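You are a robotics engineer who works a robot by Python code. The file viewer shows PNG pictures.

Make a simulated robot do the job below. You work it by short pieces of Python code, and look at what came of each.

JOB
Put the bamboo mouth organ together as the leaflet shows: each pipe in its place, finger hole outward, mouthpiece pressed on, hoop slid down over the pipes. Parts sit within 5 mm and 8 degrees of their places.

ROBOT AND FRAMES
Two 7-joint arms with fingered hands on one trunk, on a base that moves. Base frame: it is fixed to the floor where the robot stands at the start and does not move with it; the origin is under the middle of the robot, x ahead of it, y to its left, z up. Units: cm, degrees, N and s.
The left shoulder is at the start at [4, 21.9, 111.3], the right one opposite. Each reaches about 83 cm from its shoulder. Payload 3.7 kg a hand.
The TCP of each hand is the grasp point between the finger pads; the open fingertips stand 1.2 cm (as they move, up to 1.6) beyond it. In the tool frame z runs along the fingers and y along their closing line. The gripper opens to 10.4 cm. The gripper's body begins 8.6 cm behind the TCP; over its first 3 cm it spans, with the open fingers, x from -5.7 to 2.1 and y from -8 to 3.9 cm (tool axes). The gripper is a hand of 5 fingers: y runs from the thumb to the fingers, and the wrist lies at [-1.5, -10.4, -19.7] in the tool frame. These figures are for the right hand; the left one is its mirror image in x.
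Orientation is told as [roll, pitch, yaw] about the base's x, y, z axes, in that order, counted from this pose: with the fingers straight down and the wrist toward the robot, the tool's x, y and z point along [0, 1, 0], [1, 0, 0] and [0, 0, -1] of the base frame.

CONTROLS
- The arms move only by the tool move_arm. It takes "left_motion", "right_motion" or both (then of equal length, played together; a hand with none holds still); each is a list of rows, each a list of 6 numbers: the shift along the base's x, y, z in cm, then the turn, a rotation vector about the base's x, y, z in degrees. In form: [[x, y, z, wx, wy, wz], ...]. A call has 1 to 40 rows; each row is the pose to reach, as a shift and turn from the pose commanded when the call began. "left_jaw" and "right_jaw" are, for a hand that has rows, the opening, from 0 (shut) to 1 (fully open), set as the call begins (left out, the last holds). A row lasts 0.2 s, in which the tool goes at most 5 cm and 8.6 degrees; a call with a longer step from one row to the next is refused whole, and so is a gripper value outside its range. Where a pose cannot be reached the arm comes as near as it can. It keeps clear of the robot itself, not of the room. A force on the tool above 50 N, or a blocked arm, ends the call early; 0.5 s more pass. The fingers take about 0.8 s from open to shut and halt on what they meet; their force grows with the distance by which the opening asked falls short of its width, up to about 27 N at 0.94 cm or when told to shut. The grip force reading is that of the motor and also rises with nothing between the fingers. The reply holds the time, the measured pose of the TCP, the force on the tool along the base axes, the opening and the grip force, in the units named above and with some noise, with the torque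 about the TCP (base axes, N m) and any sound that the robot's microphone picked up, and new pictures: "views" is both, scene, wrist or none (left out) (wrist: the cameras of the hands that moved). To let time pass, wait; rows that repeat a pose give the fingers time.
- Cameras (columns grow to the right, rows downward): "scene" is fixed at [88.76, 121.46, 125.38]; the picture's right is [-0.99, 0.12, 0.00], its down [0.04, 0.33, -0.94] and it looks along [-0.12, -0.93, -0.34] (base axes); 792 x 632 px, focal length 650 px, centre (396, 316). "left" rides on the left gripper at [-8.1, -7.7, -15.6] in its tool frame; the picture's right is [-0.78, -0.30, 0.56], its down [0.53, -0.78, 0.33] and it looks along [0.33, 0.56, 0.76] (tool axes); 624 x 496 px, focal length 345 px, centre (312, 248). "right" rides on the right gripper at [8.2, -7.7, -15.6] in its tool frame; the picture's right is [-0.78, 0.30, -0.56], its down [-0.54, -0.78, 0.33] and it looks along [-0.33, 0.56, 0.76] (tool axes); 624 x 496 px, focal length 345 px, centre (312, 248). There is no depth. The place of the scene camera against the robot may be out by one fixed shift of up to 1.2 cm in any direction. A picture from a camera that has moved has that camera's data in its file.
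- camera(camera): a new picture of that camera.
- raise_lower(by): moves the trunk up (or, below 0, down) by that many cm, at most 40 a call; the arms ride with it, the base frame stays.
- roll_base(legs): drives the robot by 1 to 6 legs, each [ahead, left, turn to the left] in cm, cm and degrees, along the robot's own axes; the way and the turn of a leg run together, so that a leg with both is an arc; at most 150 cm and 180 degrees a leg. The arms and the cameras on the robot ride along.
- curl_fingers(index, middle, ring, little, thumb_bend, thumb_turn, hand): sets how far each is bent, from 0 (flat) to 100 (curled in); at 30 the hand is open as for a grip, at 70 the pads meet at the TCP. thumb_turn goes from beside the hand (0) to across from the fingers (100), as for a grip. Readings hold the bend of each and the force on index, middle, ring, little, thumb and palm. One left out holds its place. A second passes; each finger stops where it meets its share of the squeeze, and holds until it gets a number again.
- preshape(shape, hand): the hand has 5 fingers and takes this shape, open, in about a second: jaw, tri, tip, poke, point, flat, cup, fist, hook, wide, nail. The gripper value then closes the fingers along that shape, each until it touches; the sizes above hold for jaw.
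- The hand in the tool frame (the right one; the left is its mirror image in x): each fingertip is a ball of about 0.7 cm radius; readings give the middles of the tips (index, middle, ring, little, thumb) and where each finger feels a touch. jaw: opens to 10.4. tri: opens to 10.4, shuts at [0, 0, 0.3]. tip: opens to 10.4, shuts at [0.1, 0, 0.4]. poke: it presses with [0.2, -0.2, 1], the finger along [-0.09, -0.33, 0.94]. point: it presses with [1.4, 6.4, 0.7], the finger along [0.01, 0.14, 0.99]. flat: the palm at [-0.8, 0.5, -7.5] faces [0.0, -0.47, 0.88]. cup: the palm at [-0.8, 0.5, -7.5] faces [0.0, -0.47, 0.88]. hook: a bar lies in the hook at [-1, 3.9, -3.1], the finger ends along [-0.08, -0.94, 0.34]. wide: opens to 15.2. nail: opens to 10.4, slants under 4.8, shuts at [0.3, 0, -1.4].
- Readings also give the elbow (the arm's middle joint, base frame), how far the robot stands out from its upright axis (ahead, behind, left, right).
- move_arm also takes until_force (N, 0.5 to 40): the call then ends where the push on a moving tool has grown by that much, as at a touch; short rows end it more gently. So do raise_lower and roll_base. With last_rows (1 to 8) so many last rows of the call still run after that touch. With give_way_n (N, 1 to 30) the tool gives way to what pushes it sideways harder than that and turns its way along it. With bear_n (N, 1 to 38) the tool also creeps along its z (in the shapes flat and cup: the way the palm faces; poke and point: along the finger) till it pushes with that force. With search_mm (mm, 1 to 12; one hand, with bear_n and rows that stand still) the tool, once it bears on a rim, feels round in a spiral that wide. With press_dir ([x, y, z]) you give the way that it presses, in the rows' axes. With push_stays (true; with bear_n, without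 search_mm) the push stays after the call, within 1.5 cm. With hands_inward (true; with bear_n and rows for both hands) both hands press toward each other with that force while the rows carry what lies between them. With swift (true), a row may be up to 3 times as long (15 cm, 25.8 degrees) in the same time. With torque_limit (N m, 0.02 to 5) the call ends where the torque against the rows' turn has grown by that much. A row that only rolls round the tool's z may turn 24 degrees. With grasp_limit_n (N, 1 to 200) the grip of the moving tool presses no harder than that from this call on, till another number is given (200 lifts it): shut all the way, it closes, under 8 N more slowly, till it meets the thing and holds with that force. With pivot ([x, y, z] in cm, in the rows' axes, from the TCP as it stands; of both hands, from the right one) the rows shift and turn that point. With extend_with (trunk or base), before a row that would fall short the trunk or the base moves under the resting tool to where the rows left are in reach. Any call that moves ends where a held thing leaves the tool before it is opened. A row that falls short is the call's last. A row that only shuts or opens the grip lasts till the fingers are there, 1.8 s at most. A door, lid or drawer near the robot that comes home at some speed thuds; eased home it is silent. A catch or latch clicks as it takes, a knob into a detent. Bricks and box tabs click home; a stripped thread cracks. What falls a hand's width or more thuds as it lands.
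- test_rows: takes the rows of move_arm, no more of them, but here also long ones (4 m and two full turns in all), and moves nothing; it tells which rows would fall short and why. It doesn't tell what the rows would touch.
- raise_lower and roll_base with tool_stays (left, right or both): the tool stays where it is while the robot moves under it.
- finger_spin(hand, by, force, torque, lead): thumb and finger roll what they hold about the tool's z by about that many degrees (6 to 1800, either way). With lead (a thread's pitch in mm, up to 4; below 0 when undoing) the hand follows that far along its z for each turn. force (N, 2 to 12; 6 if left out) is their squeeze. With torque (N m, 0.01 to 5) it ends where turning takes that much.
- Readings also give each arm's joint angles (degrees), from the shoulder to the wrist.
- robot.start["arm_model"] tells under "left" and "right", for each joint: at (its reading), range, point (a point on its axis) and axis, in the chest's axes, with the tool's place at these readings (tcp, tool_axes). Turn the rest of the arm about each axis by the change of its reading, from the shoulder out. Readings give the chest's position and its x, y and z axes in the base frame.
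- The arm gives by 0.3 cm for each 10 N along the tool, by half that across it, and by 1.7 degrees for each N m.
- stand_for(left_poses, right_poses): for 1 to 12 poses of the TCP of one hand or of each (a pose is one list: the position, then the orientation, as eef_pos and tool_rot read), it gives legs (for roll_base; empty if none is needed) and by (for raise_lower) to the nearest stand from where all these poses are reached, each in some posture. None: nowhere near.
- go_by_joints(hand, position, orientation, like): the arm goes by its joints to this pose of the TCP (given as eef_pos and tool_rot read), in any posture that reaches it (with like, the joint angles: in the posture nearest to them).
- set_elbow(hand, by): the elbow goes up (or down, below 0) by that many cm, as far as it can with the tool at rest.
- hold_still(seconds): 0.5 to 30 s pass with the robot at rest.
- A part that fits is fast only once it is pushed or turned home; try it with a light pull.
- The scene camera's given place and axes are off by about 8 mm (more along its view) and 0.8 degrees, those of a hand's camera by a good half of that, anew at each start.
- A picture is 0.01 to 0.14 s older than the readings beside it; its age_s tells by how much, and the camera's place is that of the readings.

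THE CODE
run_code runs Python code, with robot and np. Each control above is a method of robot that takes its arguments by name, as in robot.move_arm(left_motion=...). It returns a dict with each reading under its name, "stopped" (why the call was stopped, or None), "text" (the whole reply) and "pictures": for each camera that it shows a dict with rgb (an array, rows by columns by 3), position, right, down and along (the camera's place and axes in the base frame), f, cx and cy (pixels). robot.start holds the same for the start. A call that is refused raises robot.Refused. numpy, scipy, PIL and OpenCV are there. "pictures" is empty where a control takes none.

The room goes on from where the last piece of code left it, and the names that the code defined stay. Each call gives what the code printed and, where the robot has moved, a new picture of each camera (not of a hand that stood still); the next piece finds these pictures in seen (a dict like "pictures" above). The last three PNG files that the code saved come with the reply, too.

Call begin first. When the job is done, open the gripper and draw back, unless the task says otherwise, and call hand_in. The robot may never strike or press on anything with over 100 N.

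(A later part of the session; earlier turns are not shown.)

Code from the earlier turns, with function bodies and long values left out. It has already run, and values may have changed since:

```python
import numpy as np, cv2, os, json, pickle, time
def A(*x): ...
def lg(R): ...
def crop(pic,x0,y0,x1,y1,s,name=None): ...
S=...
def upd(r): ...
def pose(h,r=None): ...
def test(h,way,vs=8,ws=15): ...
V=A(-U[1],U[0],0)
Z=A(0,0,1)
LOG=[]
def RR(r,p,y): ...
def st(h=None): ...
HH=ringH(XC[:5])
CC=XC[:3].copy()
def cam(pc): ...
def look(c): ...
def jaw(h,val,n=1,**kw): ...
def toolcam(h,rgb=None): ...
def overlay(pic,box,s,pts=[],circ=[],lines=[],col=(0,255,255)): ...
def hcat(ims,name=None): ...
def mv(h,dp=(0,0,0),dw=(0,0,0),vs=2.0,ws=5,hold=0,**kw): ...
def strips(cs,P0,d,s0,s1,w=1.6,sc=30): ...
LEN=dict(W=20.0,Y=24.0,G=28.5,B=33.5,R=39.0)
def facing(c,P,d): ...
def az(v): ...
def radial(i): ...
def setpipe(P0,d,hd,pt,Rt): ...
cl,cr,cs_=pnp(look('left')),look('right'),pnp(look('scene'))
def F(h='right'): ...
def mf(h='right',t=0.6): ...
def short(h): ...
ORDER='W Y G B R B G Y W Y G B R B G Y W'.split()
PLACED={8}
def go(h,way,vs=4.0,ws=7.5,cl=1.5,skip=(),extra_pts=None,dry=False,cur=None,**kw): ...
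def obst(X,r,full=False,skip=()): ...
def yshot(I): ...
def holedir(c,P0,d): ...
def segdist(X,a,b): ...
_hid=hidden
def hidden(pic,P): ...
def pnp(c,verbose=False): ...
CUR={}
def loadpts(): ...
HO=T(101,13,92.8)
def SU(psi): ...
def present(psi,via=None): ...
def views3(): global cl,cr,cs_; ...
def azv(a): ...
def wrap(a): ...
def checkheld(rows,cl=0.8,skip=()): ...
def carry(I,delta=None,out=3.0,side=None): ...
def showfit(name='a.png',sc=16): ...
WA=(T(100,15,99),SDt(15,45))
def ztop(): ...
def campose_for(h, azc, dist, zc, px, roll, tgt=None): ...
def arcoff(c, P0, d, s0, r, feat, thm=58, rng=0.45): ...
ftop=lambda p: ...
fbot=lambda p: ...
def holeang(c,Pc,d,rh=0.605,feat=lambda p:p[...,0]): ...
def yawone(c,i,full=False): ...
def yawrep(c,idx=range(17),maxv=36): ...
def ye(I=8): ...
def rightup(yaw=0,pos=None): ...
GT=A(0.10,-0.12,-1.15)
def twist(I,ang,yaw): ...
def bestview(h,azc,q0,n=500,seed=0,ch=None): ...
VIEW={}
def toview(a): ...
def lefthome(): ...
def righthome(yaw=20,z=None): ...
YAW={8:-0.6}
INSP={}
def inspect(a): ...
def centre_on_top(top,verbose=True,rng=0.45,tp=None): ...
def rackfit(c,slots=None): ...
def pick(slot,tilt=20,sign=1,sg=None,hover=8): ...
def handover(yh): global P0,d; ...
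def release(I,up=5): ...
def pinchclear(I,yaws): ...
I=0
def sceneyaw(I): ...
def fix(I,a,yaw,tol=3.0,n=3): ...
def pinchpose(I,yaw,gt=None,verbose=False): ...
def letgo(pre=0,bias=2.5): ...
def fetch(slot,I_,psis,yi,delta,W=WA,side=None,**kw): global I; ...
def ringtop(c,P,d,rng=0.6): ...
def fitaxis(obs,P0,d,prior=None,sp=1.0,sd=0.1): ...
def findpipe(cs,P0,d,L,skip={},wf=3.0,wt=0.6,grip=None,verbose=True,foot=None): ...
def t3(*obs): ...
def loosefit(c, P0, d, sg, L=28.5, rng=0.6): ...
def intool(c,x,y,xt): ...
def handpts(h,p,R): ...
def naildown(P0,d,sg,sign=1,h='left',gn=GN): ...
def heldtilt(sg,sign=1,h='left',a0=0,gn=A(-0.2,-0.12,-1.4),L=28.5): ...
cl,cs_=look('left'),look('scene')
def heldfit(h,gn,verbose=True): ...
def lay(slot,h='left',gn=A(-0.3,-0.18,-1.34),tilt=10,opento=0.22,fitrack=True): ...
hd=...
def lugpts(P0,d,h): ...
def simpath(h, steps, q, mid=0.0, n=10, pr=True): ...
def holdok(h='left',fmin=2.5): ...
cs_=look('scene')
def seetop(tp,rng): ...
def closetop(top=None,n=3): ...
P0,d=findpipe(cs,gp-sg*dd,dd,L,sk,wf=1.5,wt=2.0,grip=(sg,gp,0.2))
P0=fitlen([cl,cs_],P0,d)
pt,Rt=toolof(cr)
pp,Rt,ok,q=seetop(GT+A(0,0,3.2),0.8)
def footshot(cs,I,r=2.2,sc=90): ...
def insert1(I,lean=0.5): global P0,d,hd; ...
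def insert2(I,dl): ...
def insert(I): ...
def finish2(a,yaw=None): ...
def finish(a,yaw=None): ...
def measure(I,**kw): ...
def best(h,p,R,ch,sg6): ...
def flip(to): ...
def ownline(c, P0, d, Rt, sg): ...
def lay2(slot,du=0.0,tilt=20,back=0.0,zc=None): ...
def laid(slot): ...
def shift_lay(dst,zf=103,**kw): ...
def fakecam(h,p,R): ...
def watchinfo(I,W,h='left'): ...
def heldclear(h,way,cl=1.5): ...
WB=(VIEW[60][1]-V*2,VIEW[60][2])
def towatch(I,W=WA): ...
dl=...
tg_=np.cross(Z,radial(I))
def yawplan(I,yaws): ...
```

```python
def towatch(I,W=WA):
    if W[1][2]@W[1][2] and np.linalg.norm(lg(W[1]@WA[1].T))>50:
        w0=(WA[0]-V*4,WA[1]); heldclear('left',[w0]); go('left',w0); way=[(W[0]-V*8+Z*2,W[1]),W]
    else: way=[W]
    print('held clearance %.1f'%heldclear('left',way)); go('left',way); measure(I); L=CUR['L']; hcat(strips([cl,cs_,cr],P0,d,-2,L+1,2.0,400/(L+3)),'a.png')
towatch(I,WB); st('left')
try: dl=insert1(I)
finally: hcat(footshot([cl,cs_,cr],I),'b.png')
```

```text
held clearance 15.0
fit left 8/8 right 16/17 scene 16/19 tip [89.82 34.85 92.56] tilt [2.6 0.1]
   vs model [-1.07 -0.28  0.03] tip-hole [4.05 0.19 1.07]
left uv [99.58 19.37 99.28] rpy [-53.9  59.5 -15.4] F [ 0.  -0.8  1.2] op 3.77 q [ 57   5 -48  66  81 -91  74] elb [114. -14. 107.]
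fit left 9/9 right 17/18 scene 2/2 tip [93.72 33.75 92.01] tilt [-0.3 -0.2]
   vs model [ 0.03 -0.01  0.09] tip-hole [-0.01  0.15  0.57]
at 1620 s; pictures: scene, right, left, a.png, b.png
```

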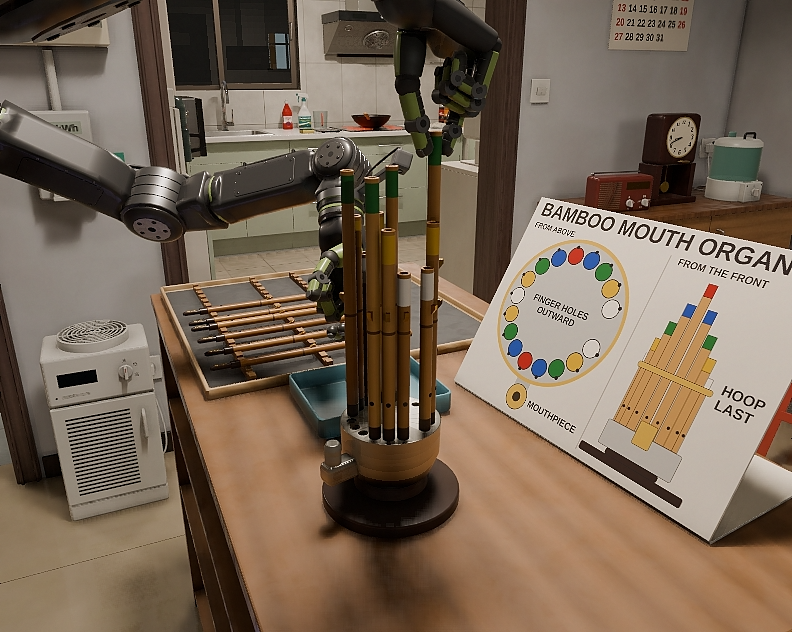

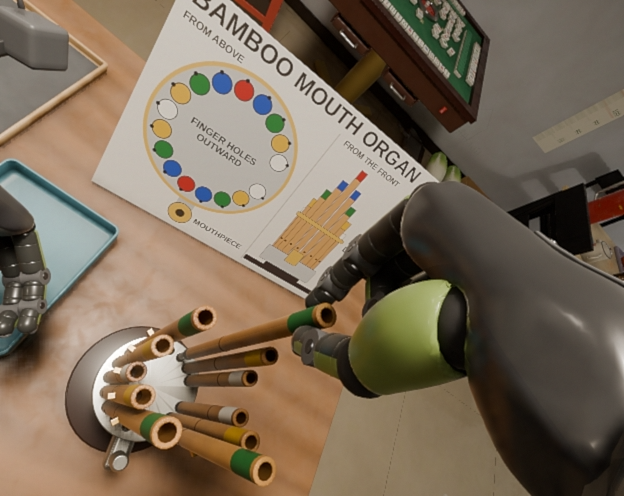

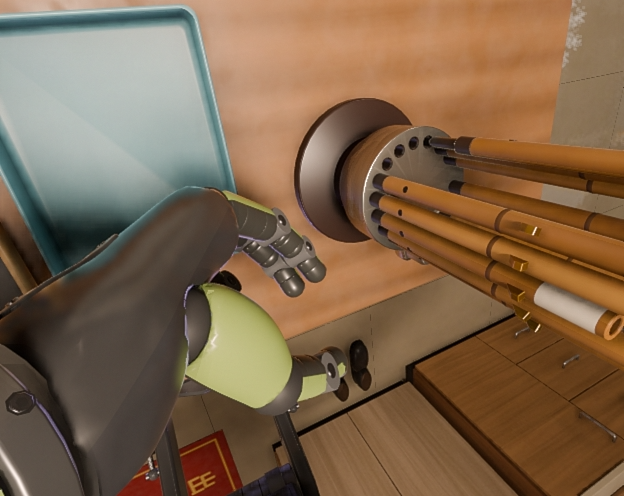

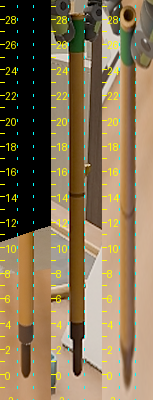

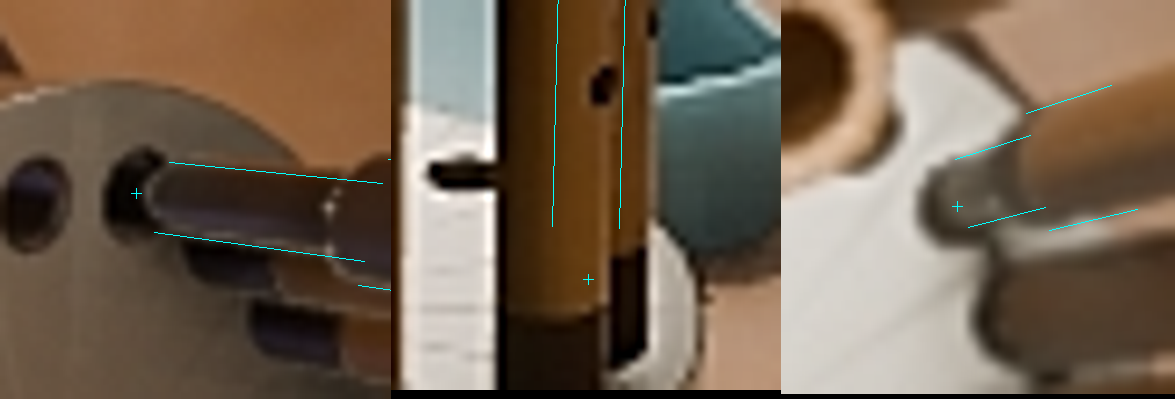

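```python
insert2(I,dl); finish2(-22)
```

```text
fit left 8/8 right 9/15 scene 0/0 tip [93.84 34.03 88.83] tilt [-0.2 -0.4]
   vs model [ 0.14 -0.02 -0.14] tip-hole [-0.05 -0.16 -2.83]
seat [ 0.19  0.5  -0.16]
  yaw right pipe 14: -3.8 (view -6 q 0.58 s 6.99) [-0.02  0.02  0.  ]
  yaw right pipe 15: +3.3 (view 18 q 0.58 s 7.03) [-0.   -0.05 -0.04]
twist 14 1.993008905082928 op 0.38 gf 4.5 ff [4.8, 4.8] [[0.1, 1.11, 0.54], [-0.05, -1.24, 0.31]]
  yaw right pipe 14: -2.9 (view -7 q 0.60 s 7.00) [-0.04  0.01 -0.03]
  yaw right pipe 15: +2.4 (view 17 q 0.61 s 7.03) [-0.   -0.05 -0.  ]
{0: -2.2, 1: -2.1, 2: -1.5, 6: 0.3, 7: -1.2, 8: -1.5, 9: -1.8, 10: -0.1, 14: -2.9, 15: 2.4, 16: -2.3}
at 1660 s; pictures: scene, right, left
```

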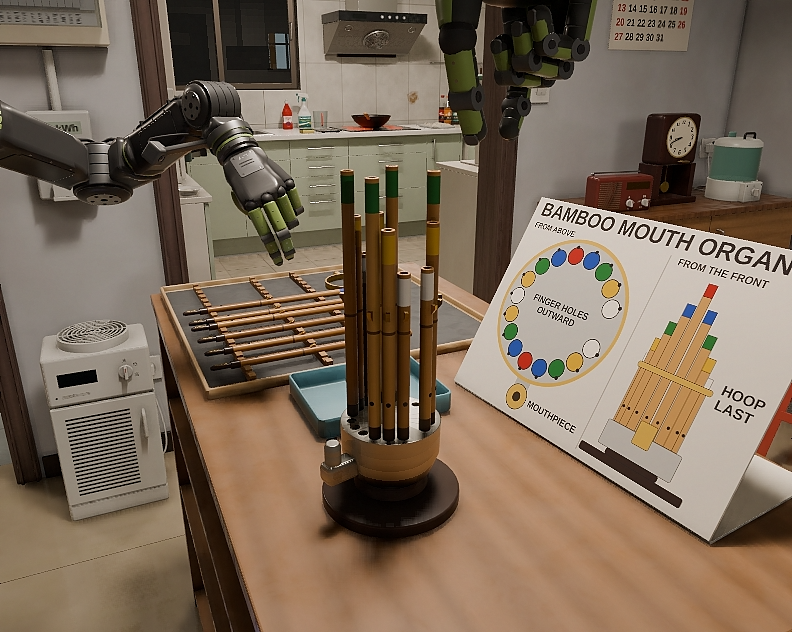

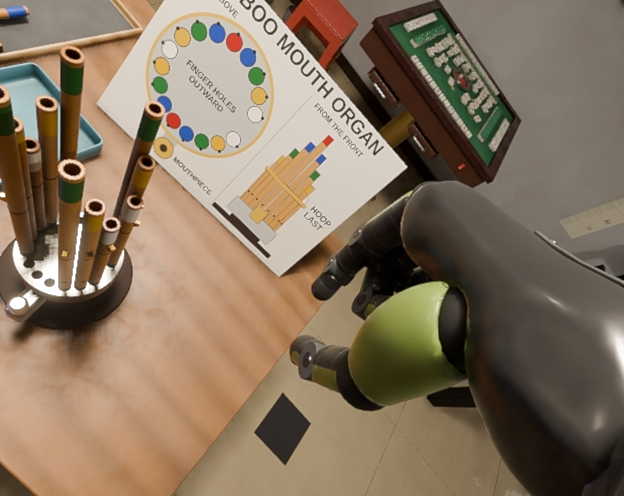

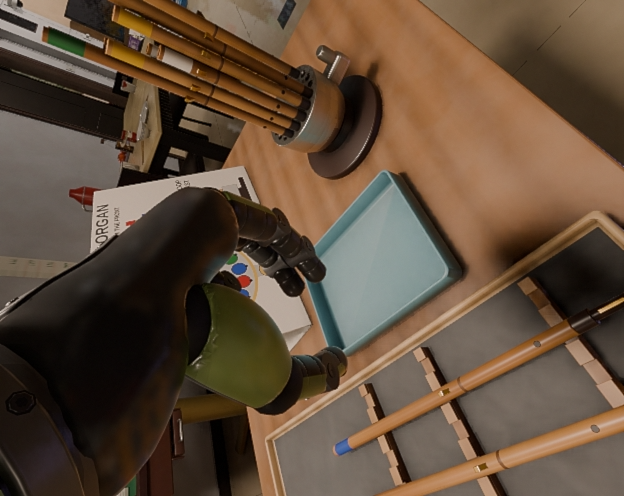

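```python
P_sav=set(PLACED)
for I_,extra_ in ((13,()),(11,(13,)),(3,(13,11)),(5,(13,11,3)),(5,(13,11)),(3,(13,11,5))):
    PLACED.clear(); PLACED.update(P_sav|set(extra_)); print('== socket',I_,'with',extra_); yawplan(I_,[-30,-15,0,15,30,45,60,80])
PLACED.clear(); PLACED.update(P_sav)
```

```text
== socket 13 with ()
scene sees [27, 30]
-30 clear 2.9 cam az 102 [0, 3, 6, 9, 12, 15, 18, 21, 24, 27]
-15 clear 3.1 cam az 117 [15, 18, 21, 24, 27]
0 clear 3.0 cam az 132 [15, 18, 21, 24, 27]
15 clear 2.9 cam az 147 [0, 3, 6, 9, 12, 15, 18, 21, 24, 27]
30 clear 2.8 cam az 162 [0, 3, 6, 9, 12, 15, 18, 21, 24, 27]
45 clear 2.7 cam az 177 [0, 3, 6, 9, 12, 15, 18, 21, 24, 27]
60 clear 2.7 cam az -168 [0, 3, 6, 9, 12, 15, 18, 21, 24, 27]
80 clear 2.6 cam az -148 [27]
== socket 11 with (13,)
scene sees [18, 21, 24, 27, 30]
-30 clear 0.2 cam az 102 [24, 27]
-15 clear 0.7 cam az 117 [24, 27]
0 clear 1.3 cam az 132 [24, 27]
15 clear 1.4 cam az 147 [24, 27]
30 clear 1.5 cam az 162 [24, 27]
45 clear 1.2 cam az 177 [24, 27]
60 clear 0.7 cam az -168 [24, 27]
80 clear 0.0 cam az -148 [0, 3, 6, 9, 12, 15, 18, 21, 24, 27]
== socket 3 with (13, 11)
scene sees [27, 30]
-30 clear 2.7 cam az 102 [15, 18, 21, 24, 27]
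-15 clear 2.7 cam az 117 [0, 3, 6, 9, 12, 15, 18, 21, 24, 27]
0 clear 2.8 cam az 132 [0, 3, 6, 9, 12, 15, 18, 21, 24, 27]
15 clear 3.0 cam az 147 [0, 3, 6, 9, 12, 15, 18, 21, 24, 27]
30 clear 3.1 cam az 162 [0, 3, 6, 9, 12, 15, 18, 21, 24, 27]
45 clear 3.0 cam az 177 [0, 3, 6, 9, 12, 15, 18, 21, 24, 27]
60 clear 2.9 cam az -168 [0, 3, 6, 9, 12, 15, 18, 21, 24, 27]
80 clear 2.7 cam az -148 [0, 3, 6, 9, 12, 15, 18, 21, 24, 27]
== socket 5 with (13, 11, 3)
scene sees []
-30 clear 0.9 cam az 102 [24, 27]
-15 clear 1.4 cam az 117 [27]
0 clear 1.4 cam az 132 [0, 3, 6, 9, 12, 15, 18, 21, 24, 27]
15 clear 1.5 cam az 147 [0, 3, 6, 9, 12, 15, 18, 21, 24, 27]
30 clear 1.1 cam az 162 [0, 3, 6, 9, 12, 15, 18, 21, 24, 27]
45 clear 0.6 cam az 177 [0, 3, 6, 9, 12, 15, 18, 21, 24, 27]
60 clear 0.0 cam az -168 [0, 3, 6, 9, 12, 15, 18, 21, 24, 27]
80 clear -0.6 cam az -148 [0, 3, 6, 9, 12, 15, 18, 21, 24, 27]
== socket 5 with (13, 11)
scene sees [0, 3, 6, 9, 12, 15, 18, 21, 24, 27, 30]
-30 clear 3.1 cam az 102 [24, 27]
-15 clear 3.1 cam az 117 [27]
0 clear 2.9 cam az 132 [0, 3, 6, 9, 12, 15, 18, 21, 24, 27]
15 clear 2.8 cam az 147 [0, 3, 6, 9, 12, 15, 18, 21, 24, 27]
30 clear 2.7 cam az 162 [0, 3, 6, 9, 12, 15, 18, 21, 24, 27]
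45 clear 2.7 cam az 177 [0, 3, 6, 9, 12, 15, 18, 21, 24, 27]
60 clear 2.7 cam az -168 [0, 3, 6, 9, 12, 15, 18, 21, 24, 27]
80 clear 2.7 cam az -148 [0, 3, 6, 9, 12, 15, 18, 21, 24, 27]
== socket 3 with (13, 11, 5)
scene sees [27, 30]
-30 clear 1.0 cam az 102 [27]
-15 clear 1.5 cam az 117 [27]
0 clear 2.0 cam az 132 [0, 3, 6, 9, 12, 15, 18, 21, 24, 27]
15 clear 1.9 cam az 147 [0, 3, 6, 9, 12, 15, 18, 21, 24, 27]
30 clear 1.4 cam az 162 [0, 3, 6, 9, 12, 15, 18, 21, 24, 27]
45 clear 0.8 cam az 177 [0, 3, 6, 9, 12, 15, 18, 21, 24, 27]
60 clear 0.1 cam az -168 [0, 3, 6, 9, 12, 15, 18, 21, 24, 27]
80 clear -0.8 cam az -148 [0, 3, 6, 9, 12, 15, 18, 21, 24, 27]
at 1660 s; pictures: none, as the robot has not moved
```

```python
yawplan(11,[62,66,70,74,78])
PLACED.add(11); yawplan(13,[10,20,30,40]); PLACED.discard(11)
for L_ in (33.5,39):
    for y in (-40,-20,0,40,80,95,105,115):
        zt=HO[2]+L_+4.5; p0,Ra=pose('right')
        t=test('right',[(A(p0[0],p0[1],zt),Ra),(A(HO[0],HO[1],zt),RR(0,0,y)),(A(HO[0],HO[1],zt-5.7),RR(0,0,y))]); print(L_,y,t[:150].split('\n')[0])
```

```text
scene sees [18, 21, 24, 27, 30]
62 clear 3.1 cam az -166 [27]
66 clear 3.1 cam az -162 [27]
70 clear 3.0 cam az -158 [27]
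74 clear 3.0 cam az -154 [27]
78 clear 3.0 cam az -150 [27]
scene sees [27, 30]
10 clear 1.7 cam az 142 [15, 18, 21, 24, 27]
20 clear 2.0 cam az 152 [0, 3, 6, 9, 12, 15, 18, 21, 24, 27]
30 clear 2.0 cam az 162 [0, 3, 6, 9, 12, 15, 18, 21, 24, 27]
40 clear 1.7 cam az 172 [0, 3, 6, 9, 12, 15, 18, 21, 24, 27]
33.5 -40 every row is in reach
33.5 -20 every row is in reach
33.5 0 every row is in reach
33.5 40 every row is in reach
33.5 80 every row is in reach
33.5 95 every row is in reach
33.5 105 every row is in reach
33.5 115 every row is in reach
39 -40 every row is in reach
39 -20 every row is in reach
39 0 every row is in reach
39 40 every row is in reach
39 80 every row is in reach
39 95 every row is in reach
39 105 every row is in reach
39 115 every row is in reach
at 1660 s; pictures: scene
```

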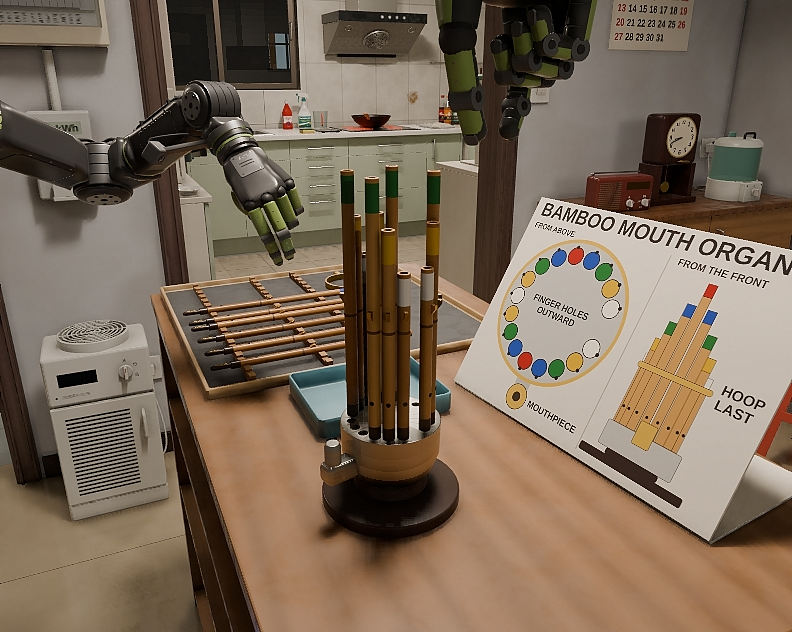

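```python
def hidden(pic,P):
    if _hid(pic,P): return True
    o=pic['position']; r=(P-o); thr=1.05 if CC[2]+0.3<P[2]<CC[2]+3.5 else 1.25
    for i in PLACED:
        if np.linalg.norm(P[:2]-HH[i,:2])<0.9: continue
        t=((HH[i]-o)[:2]@r[:2])/(r[:2]@r[:2]); X=o+t*r
        if 0<t<1 and np.linalg.norm((X-HH[i])[:2])<thr and X[2]<CC[2]+LEN[ORDER[i]]-3+1.0: return True
    return False
fetch(15,11,[-80,-75,-68],72,-38,W=WB)
```

```text
pinch clearance [(57, 3.2), (72, 3.0), (87, 2.9)]
pick off [ 0.02 -0.12  2.72] dz 0.18 own -0.00 n 8/2
pick off [-0.01  0.1   0.82] dz 0.18 own 0.00 n 7/2
left op 0.97 gf 9.0 ff [3.7, 3.8, 7.3] [[-0.75, 1.15, 0.42], [0.88, 1.12, 0.44], [0.03, -1.2, 0.38]]
left uv [101.2   12.58 106.67] rpy [  90.1   -0.1 -169.9] F [-0.9 -0.2 -0.3] op 0.94 q [  44   20  -37   79  128  -86 -164] elb [120. -22. 102.]
fit left 8/8 right 11/11 scene 19/19 tip [101.27  12.7   93.07] tilt [-1.2  0.6]
top in tool [-0.25 -0.48  4.01] seen [ 0.07 -0.78  4.01] 0.92 True
pinch [ 0.07 -0.11 -1.15] -> [ 0.11 -0.44 -1.15] 0.86 op 0.72 gf 5.7 ff [5.3, 5.2] [[0.03, 1.01, 0.4], [-0.02, -1.28, 0.2]]
 hole az 73.8 view -6 q 0.55 s 6.95 n 9
fit left 3/14 right 13/21 scene 21/23 tip [100.3   12.77  93.03] tilt [0.5 1.1]
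 hole az 76.8 view -5 q 0.53 s 6.98 n 9
top in tool [-0.08 -0.25 -0.79]
turn -29 arc -54
right uv [ 92.65  27.79 125.02] rpy [ 0.6  1.  81.3] F [ 0.2 -0.5 -0.4] op 0.72 q [113  37 -86  62 127 -91 -47] elb [117.  48. 133.]
op 0.72 gf 6.0 ff [5.1, 5.1] [[0.03, 1.01, 0.4], [-0.02, -1.28, 0.2]]
held clearance 8.1
fit left 7/11 right 8/8 scene 12/12 tip [93.14 28.24 92.42] tilt [-1.  -0.3]
   vs model [0.83 0.06 0.01] tip-hole [2.31 0.12 0.91]
at 1704 s; pictures: scene, right, left, a.png
```

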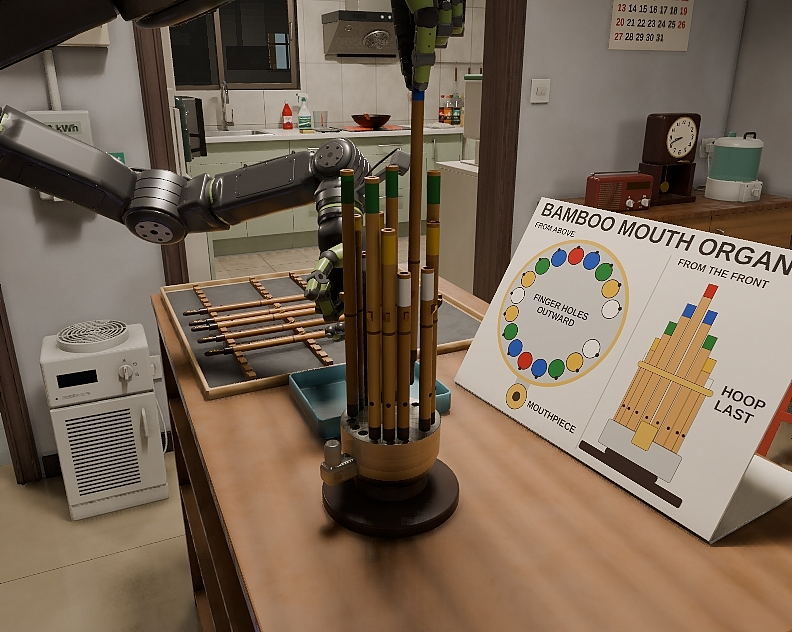

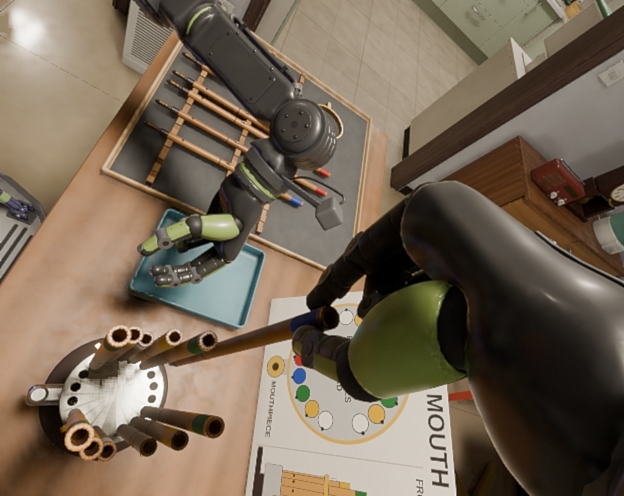

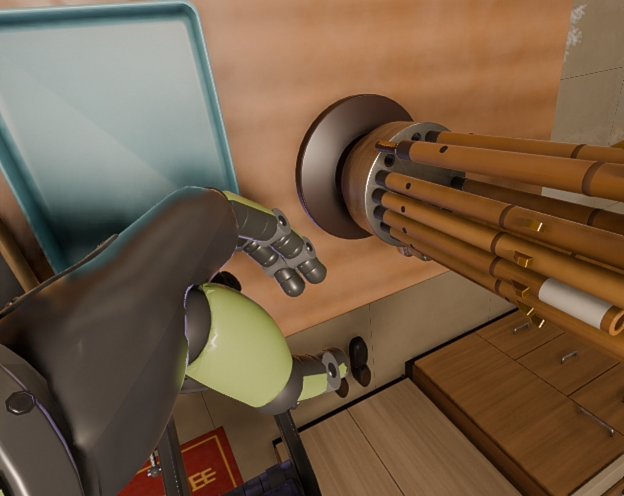

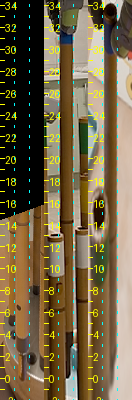

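```python
L=CUR['L']; print(short('right'),S['last'].get('right_touch'), 'top in tool',Rt.T@(P0+L*d-pt))
ims=strips([cs_],P0,d,L-8,L+2,3.0,50)
tc=toolcam('right',cr['rgb']); ims.append(overlay(tc,(280,280,370,360),6,lines=[[A(0.1,-0.15,z)+0.6*A(np.cos(a),np.sin(a),0) for a in np.linspace(0,6.3,30)] for z in (-1.15,-0.2)]))
hcat(ims,'a.png')
c0=[cam(c) for c in LOG if c.get('cam')=='scene' and 1670<c['st']['t']<1690]; print([c['st']['t'] for c in c0])
hcat([crop(c,270,30,340,130,6) for c in c0[:3]],'b.png')
```

```text
op 0.95 gf 2.6 ff [2.3, 2.4] [[0.03, 1.01, 0.4], [-0.03, -1.39, 0.33]] [[-0.08, 0.41, 0.39], None, None, None, [-0.11, -0.75, 0.35]] top in tool [-0.11 -0.26 -0.79]
[1681.5]
at 1704 s; pictures: a.png, b.png
```

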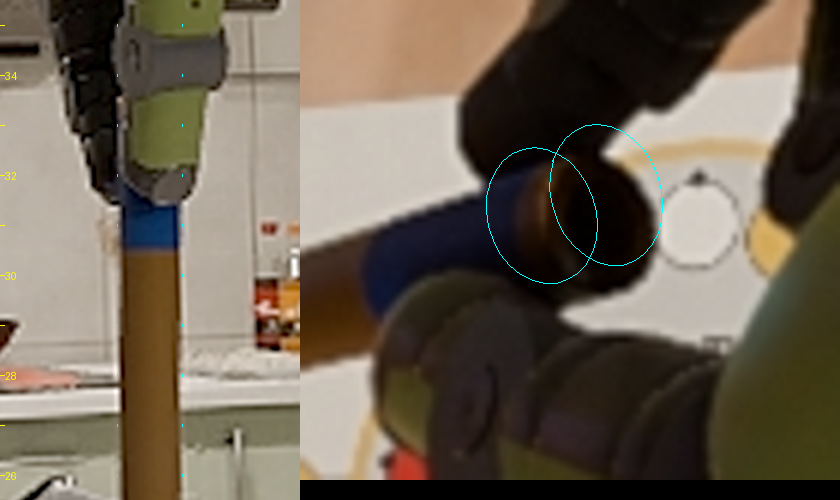

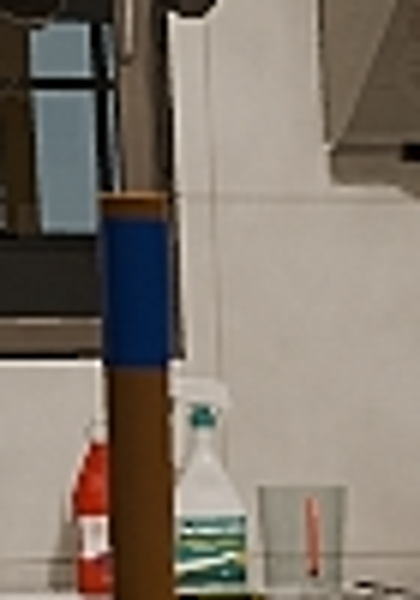

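```python
mf('right',0.6); print(short('right'))
jaw('right',0,n=3,grasp_limit_n=6); print(short('right'),S['last'].get('right_touch')); holdok('right',2)
measure(I)
try: dl=insert1(I)
finally: hcat(footshot([cl,cs_,cr],I),'b.png'); print(short('right'))
```

```text
op 0.95 gf 3.2 ff [2.4, 2.5] [[0.03, 1.01, 0.4], [-0.03, -1.39, 0.33]]
op 0.85 gf 3.0 ff [2.6, 2.8] [[0.03, 1.01, 0.4], [-0.12, -1.37, 0.34]] [[-0.02, 0.48, 0.39], None, None, None, [-0.17, -0.71, 0.27]]
fit left 9/11 right 8/8 scene 12/12 tip [93.08 28.25 92.49] tilt [-0.9 -0.6]
   vs model [-0.12  0.13  0.  ] tip-hole [2.35 0.07 0.97]
fit left 4/7 right 16/21 scene 11/11 tip [94.97 30.01 92.07] tilt [-0.8  0.2]
   vs model [0.19 0.02 0.  ] tip-hole [-0.24  0.11  0.54]
fit left 10/11 right 21/21 scene 11/11 tip [94.57 29.81 92.03] tilt [-0.2  0.4]
   vs model [-0.03  0.03  0.09] tip-hole [ 0.19 -0.03  0.6 ]
fit left 9/10 right 21/21 scene 11/11 tip [94.72 30.1  92.12] tilt [-0.4  0. ]
   vs model [ 0.03  0.02 -0.11] tip-hole [-0.13 -0.13  0.48]
fit left 5/10 right 21/21 scene 11/11 tip [94.64 29.81 92.13] tilt [-0.3  0.5]
   vs model [-0.01  0.01  0.11] tip-hole [0.13 0.02 0.73]
op 0.87 gf 3.2 ff [2.7, 2.5] [[0.03, 1.01, 0.4], [-0.03, -1.39, 0.33]]
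at 1714 s; pictures: scene, right, b.png
```

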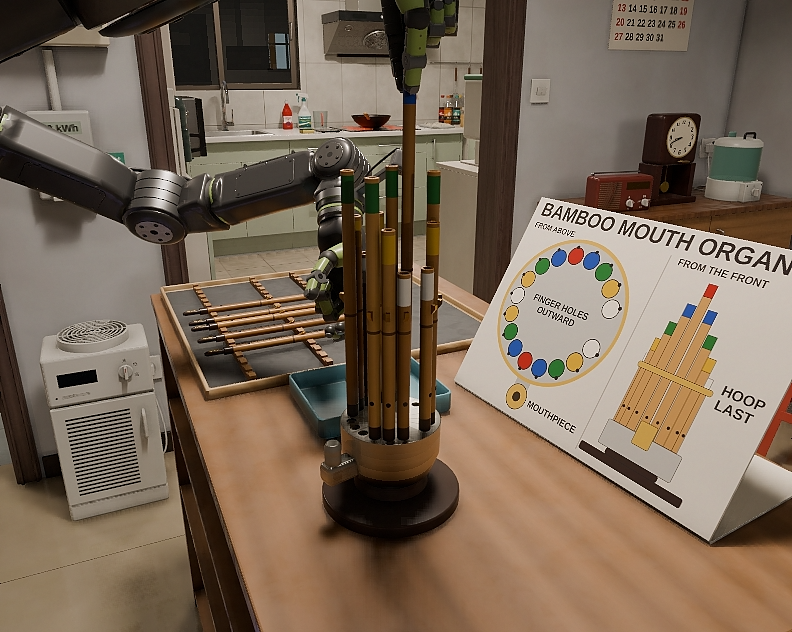

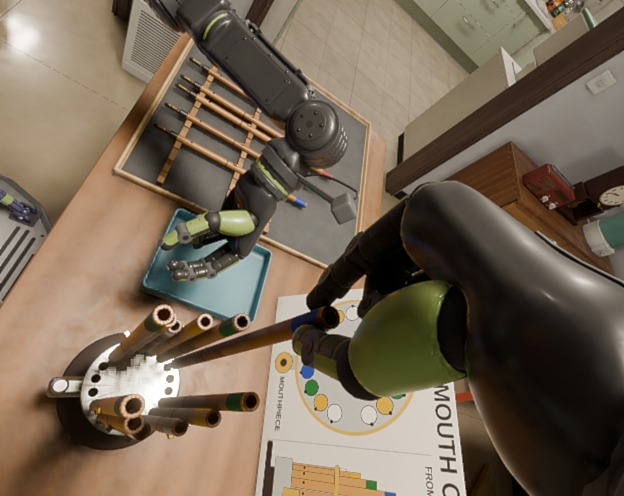

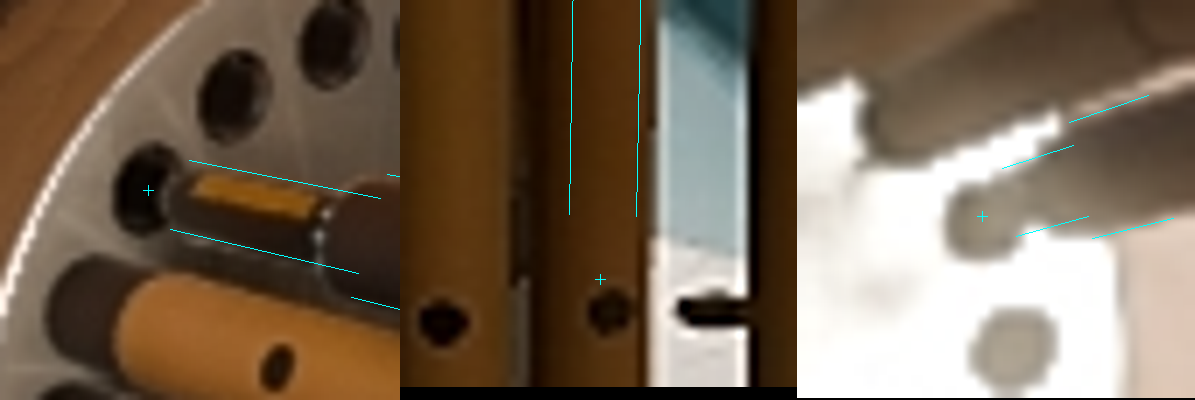

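```python
insert2(I,dl); finish2(38,yaw=30)
```

```text
fit left 7/10 right 17/18 scene 8/8 tip [94.69 30.01 88.9 ] tilt [-0.2  0. ]
   vs model [-0.01 -0.06 -0.05] tip-hole [-0.04 -0.09 -2.67]
seat [ 0.02 -0.33 -0.14]
  yaw left pipe 10: +1.8 (view -31 q 0.56 s 6.89) [-0.    0.07 -0.05]
  yaw left pipe 11: -5.7 (view -6 q 0.62 s 6.93) [-0.01  0.04  0.  ]
twist 11 3.8924010742559405 op 0.82 gf 4.0 ff [3.9, 3.8] [[0.09, 1.01, 0.4], [0.02, -1.31, 0.31]]
  yaw left pipe 10: +0.1 (view -29 q 0.57 s 6.90) [0.01 0.06]
  yaw left pipe 11: -4.5 (view -3 q 0.60 s 6.91) [-0.01  0.03 -0.  ]
twist 11 2.6883936499435324 op 0.75 gf 3.9 ff [4.2, 4.2] [[0.04, 1.11, 0.41], [0.09, -1.31, 0.36]]
  yaw left pipe 10: -0.7 (view -29 q 0.56 s 6.90) [0.02 0.07]
  yaw left pipe 11: -5.4 (view -4 q 0.62 s 6.93) [ 0.    0.05 -0.01]
twist 11 3.5633172901417085 op 0.64 gf 3.7 ff [4.6, 4.6] [[0.15, 1.08, 0.35], [0.0, -1.26, 0.25]]
  yaw left pipe 10: +0.4 (view -31 q 0.56 s 6.90) [0.   0.06]
  yaw left pipe 11: -4.6 (view -5 q 0.61 s 6.93) [-0.    0.04 -0.  ]
{0: -2.2, 1: -2.1, 2: -1.5, 6: 0.3, 7: -1.2, 8: -1.5, 9: -1.8, 10: 0.4, 11: -4.6, 14: -2.9, 15: 2.4, 16: -2.3}
at 1776 s; pictures: scene, right, left
```

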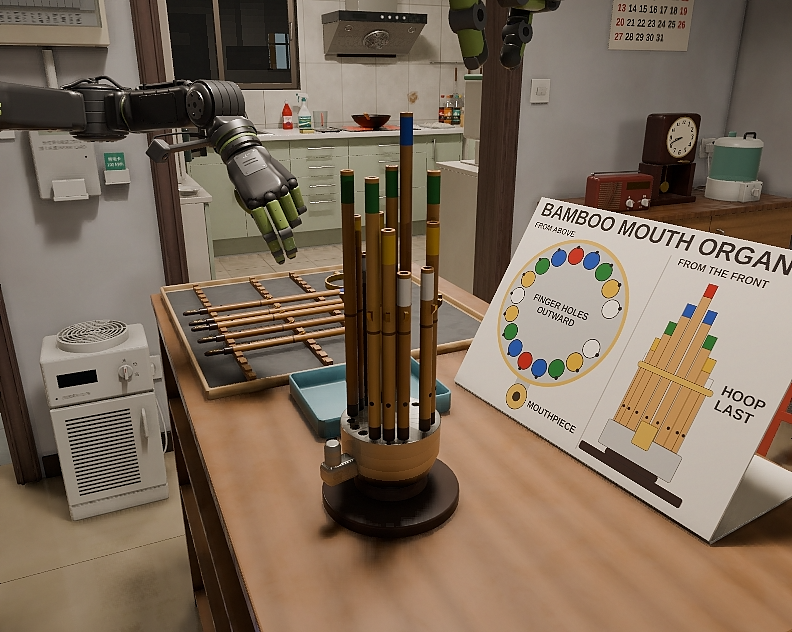

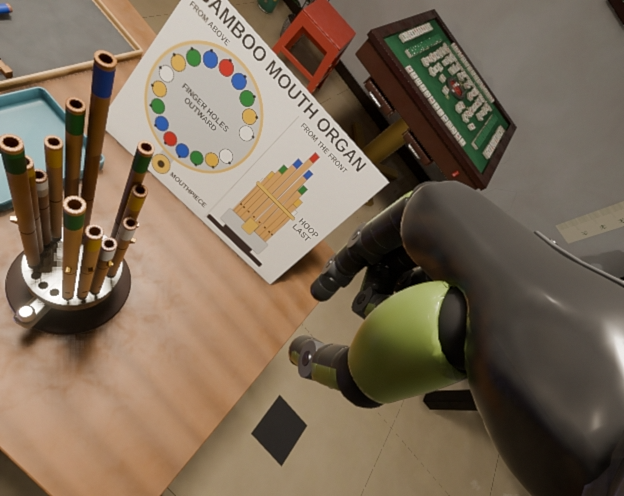

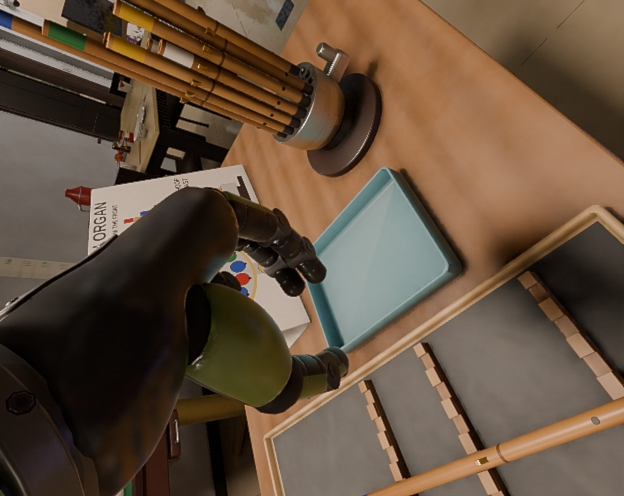

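```python
st()
twist(11,8.0,30); righthome(); inspect(38); lefthome(); st('left')
```

```text
left uv [ 99.74  -0.34 102.18] rpy [ 19.6   0.2 -90. ] F [0.6 0.2 0.3] op 3.71 q [ 81  50 -81 114  88 -53 -34] elb [120. -36. 119.]
right uv [ 98.11  50.27 126.73] rpy [ 0.2 -0.2 20.4] F [-0.1 -0.8  0.1] op 1.87 q [128  70 -94  83 103 -86  -4] elb [132.  60. 131.]
twist 11 8.0 op 0.35 gf 4.1 ff [5.3, 5.4] [[0.16, 1.01, 0.47], [0.04, -1.25, 0.47]]
  yaw left pipe 10: +1.5 (view -29 q 0.58 s 6.88) [ 0.01  0.07 -0.06]
  yaw left pipe 11: +3.4 (view -4 q 0.60 s 6.93) [-0.    0.04 -0.  ]
left uv [ 99.82  -0.12 102.21] rpy [ 20.1  -0.1 -90.3] F [-0.8 -1.  -0.5] op 3.71 q [ 80  50 -81 114  87 -53 -34] elb [120. -36. 119.]
at 1797 s; pictures: scene, right
```

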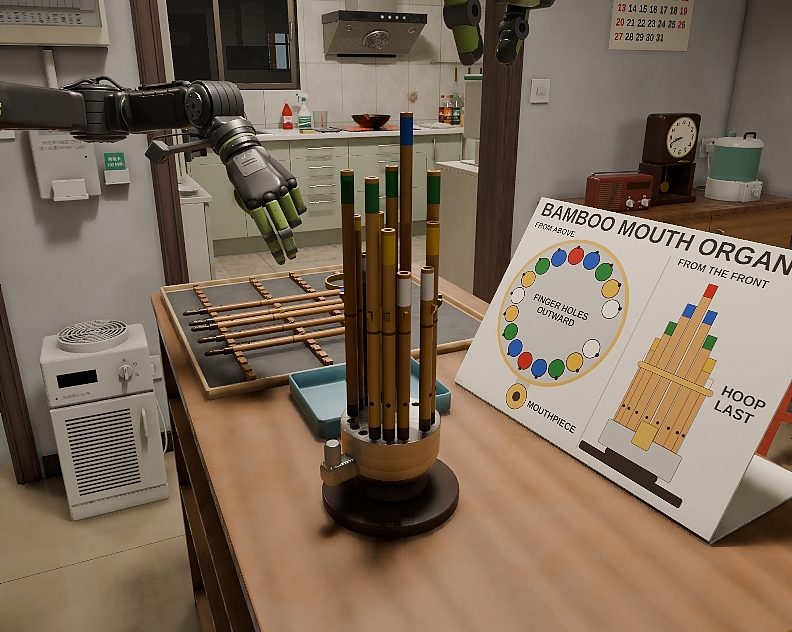

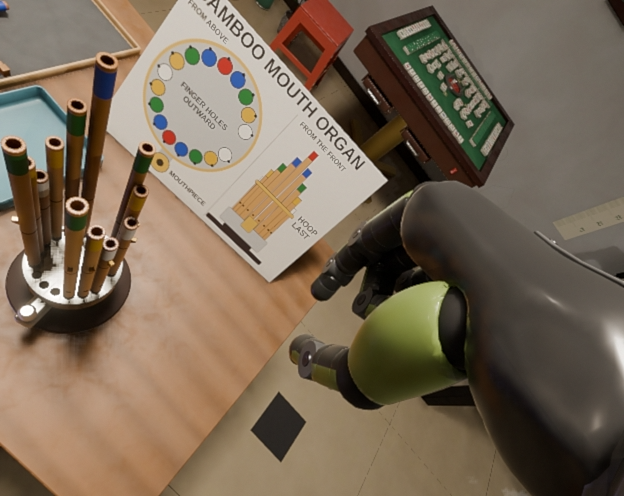

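```python
twist(11,-2.5,30); righthome(); inspect(38); lefthome(); upd(robot.set_elbow(hand='left',by=-14)); st('left')
```

```text
twist 11 -2.5 op 0.50 gf 3.9 ff [5.3, 5.1] [[0.09, 0.94, 0.52], [0.04, -1.3, 0.28]]
  yaw left pipe 10: +0.1 (view -30 q 0.57 s 6.90) [-0.    0.06]
  yaw left pipe 11: +3.9 (view -4 q 0.59 s 6.91) [-0.02  0.02 -0.02]
left uv [ 99.88  -0.07 102.  ] rpy [ 20.   -0.1 -89.7] F [ 0.1 -0.1 -0.6] op 3.71 q [ 48  35 -37 115  72 -82 -39] elb [121. -30. 106.]
at 1821 s; pictures: scene, right
```

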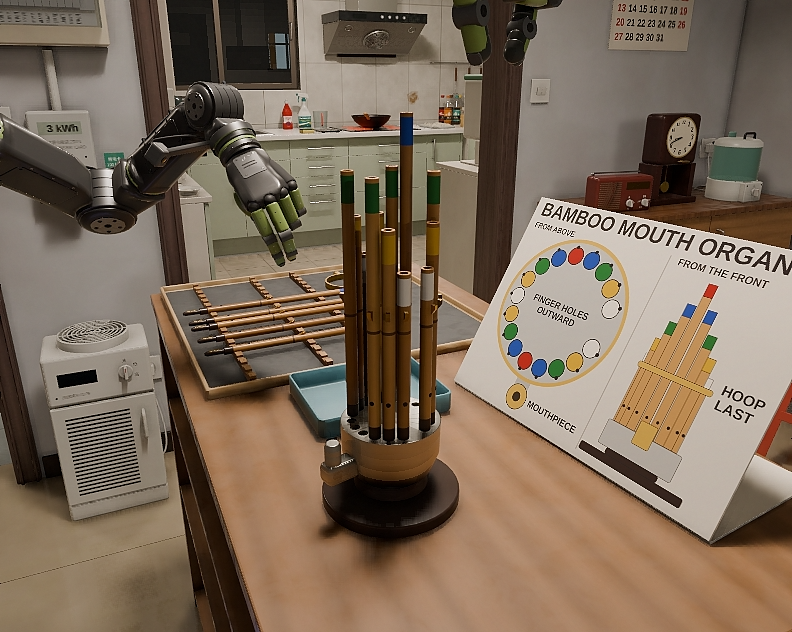

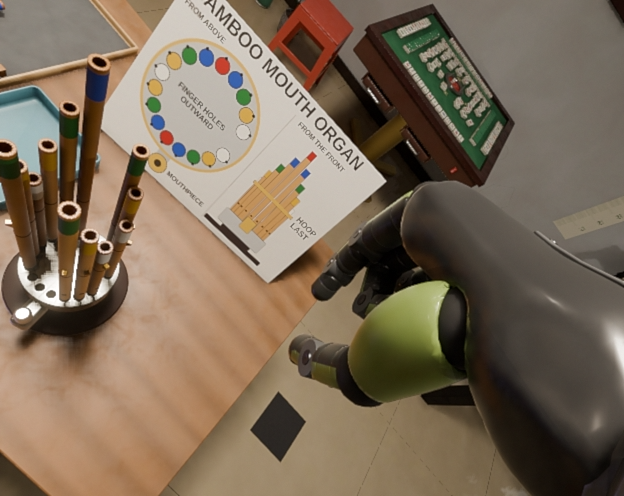

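```python
def twistwatch(I,a,yaw,n=4):
    assert VIEW[a][0]=='left'; toview(a); pinchpose(I,yaw); jaw('right',0,n=3,grasp_limit_n=4); tot=0
    for k in range(n):
        e,q,s,os_=yawone(pnp(look('left')),I,True); print('  pinched %.1f q %.2f'%(e,q),os_)
        if abs(e)<1.2 or q<0.4 or abs(tot-e)>12: break
        mv('right',dw=(0,0,-e),ws=1.5,hold=1); tot-=e
    jaw('right',0.2,n=2); mv('right',Z*(ztop()+2.5-pose('right')[0][2]),vs=1); righthome()
    c=pnp(look('left')); INSP[a]=c; YAW.update(yawrep(c))
def fix(I,a,yaw,tol=3.0,n=2):
    for k in range(n):
        e=YAW[I]
        if abs(e)<=tol: break
        if VIEW[a][0]=='left': twistwatch(I,a,yaw)
        else: twist(I,float(-e-np.sign(e)*1.0),yaw); inspect(a)
    lefthome() if VIEW[a][0]=='left' else righthome()
fix(11,38,30); st('left')
```

```text
pinched 11.5 q 0.60 [-0.01  0.02 -0.  ]
  pinched -2.4 q 0.61 [-0.    0.02 -0.  ]
  pinched -1.3 q 0.61 [-0.01  0.02 -0.01]
  pinched -0.0 q 0.60 [-0.01  0.02 -0.01]
  yaw left pipe 10: -0.3 (view -29 q 0.55 s 6.90) [0.01 0.07]
  yaw left pipe 11: +0.4 (view -4 q 0.61 s 6.89) [0.   0.04 0.  ]
left uv [100.22  -0.21 102.24] rpy [ 19.8  -0.2 -90.1] F [ 0.2 -0.3  0.2] op 3.71 q [ 66  47 -62 115  82 -64 -35] elb [120. -35. 114.]
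at 1845 s; pictures: scene, right
```

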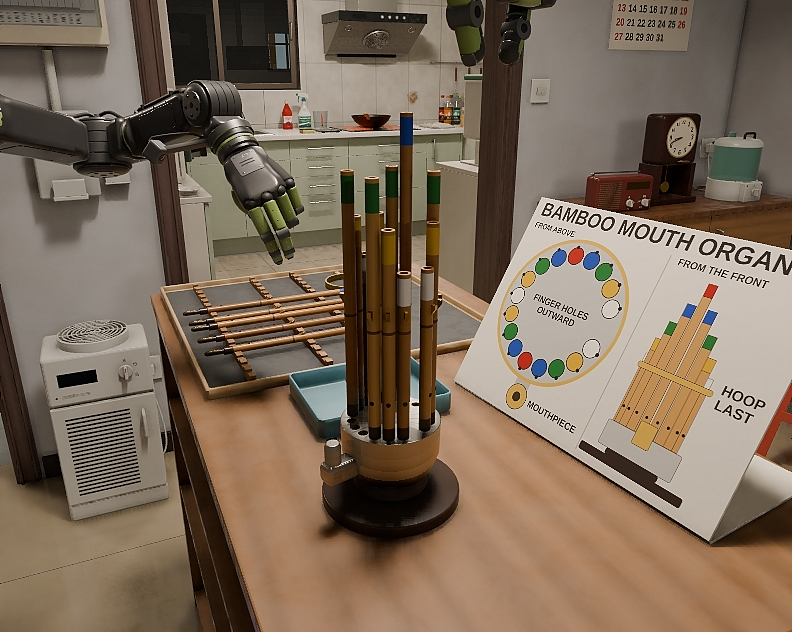

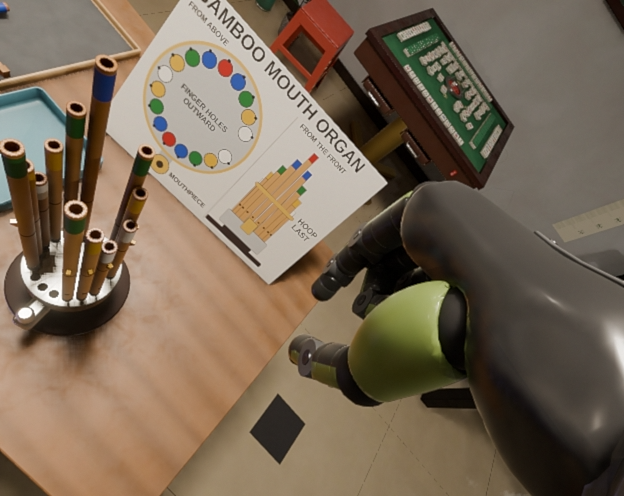

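```python
def aim(I,n=4,tol=1.2):
    tot=0
    for k in range(n):
        c=pnp(look('left')); va=wrap(az(facing(c,HH[I],Z))-az(radial(I))); e,q,s,os_=yawone(c,I,True); print('  aim %.1f view %.0f q %.2f s %.2f'%(e,va,q,s),os_)
        if abs(e)<tol or q<0.4 or abs(tot-e)>12 or abs(s-7)>0.25: break
        mv('right',dw=(0,0,-e),ws=1.5,hold=1); tot-=e
upd(robot.set_elbow(hand='left',by=-8))
fetch(13,13,[-80,-75,-68],22,-76,W=WB)
try: dl=insert1(I)
finally: hcat(footshot([cl,cs_,cr],I),'b.png'); print(short('right'))
```

```text
pinch clearance [(7, 1.5), (22, 1.9), (37, 1.7)]
pick off [ 0.09 -0.19  2.9 ] dz 0.17 own 0.00 n 8/2
pick off [-0.07 -0.06  0.78] dz 0.21 own -0.01 n 7/2
left op 0.84 gf 9.2 ff [4.4, 4.2, 8.1] [[-0.73, 1.15, 0.42], [0.89, 1.08, 0.34], [-0.04, -1.19, 0.27]]
left uv [101.09  12.88 106.42] rpy [  89.7    0.1 -170. ] F [0.2 1.  0.2] op 0.88 q [  41   14  -28   79  120  -92 -160] elb [120. -20. 100.]
fit left 8/8 right 10/12 scene 19/20 tip [100.25  11.72  92.72] tilt [2.7 5.5]
Traceback (most recent call last):
  File "code183", line 9, in <module>
    fetch(13,13,[-80,-75,-68],22,-76,W=WB)
    ~~~~~^^^^^^^^^^^^^^^^^^^^^^^^^^^^^^^^^
  File "code85", line 14, in fetch
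    handover(yi-D); letgo(); carry(I,delta=D,side=side); towatch(I,W)
    ~~~~~~~~^^^^^^
  File "code80", line 11, in handover
    if np.linalg.norm(rotto(d,Z))>4.5: raise RuntimeError('tilted')
                                       ^^^^^^^^^^^^^^^^^^^^^^^^^^^^
RuntimeError: tilted
at 1866 s; pictures: scene, right, left
```

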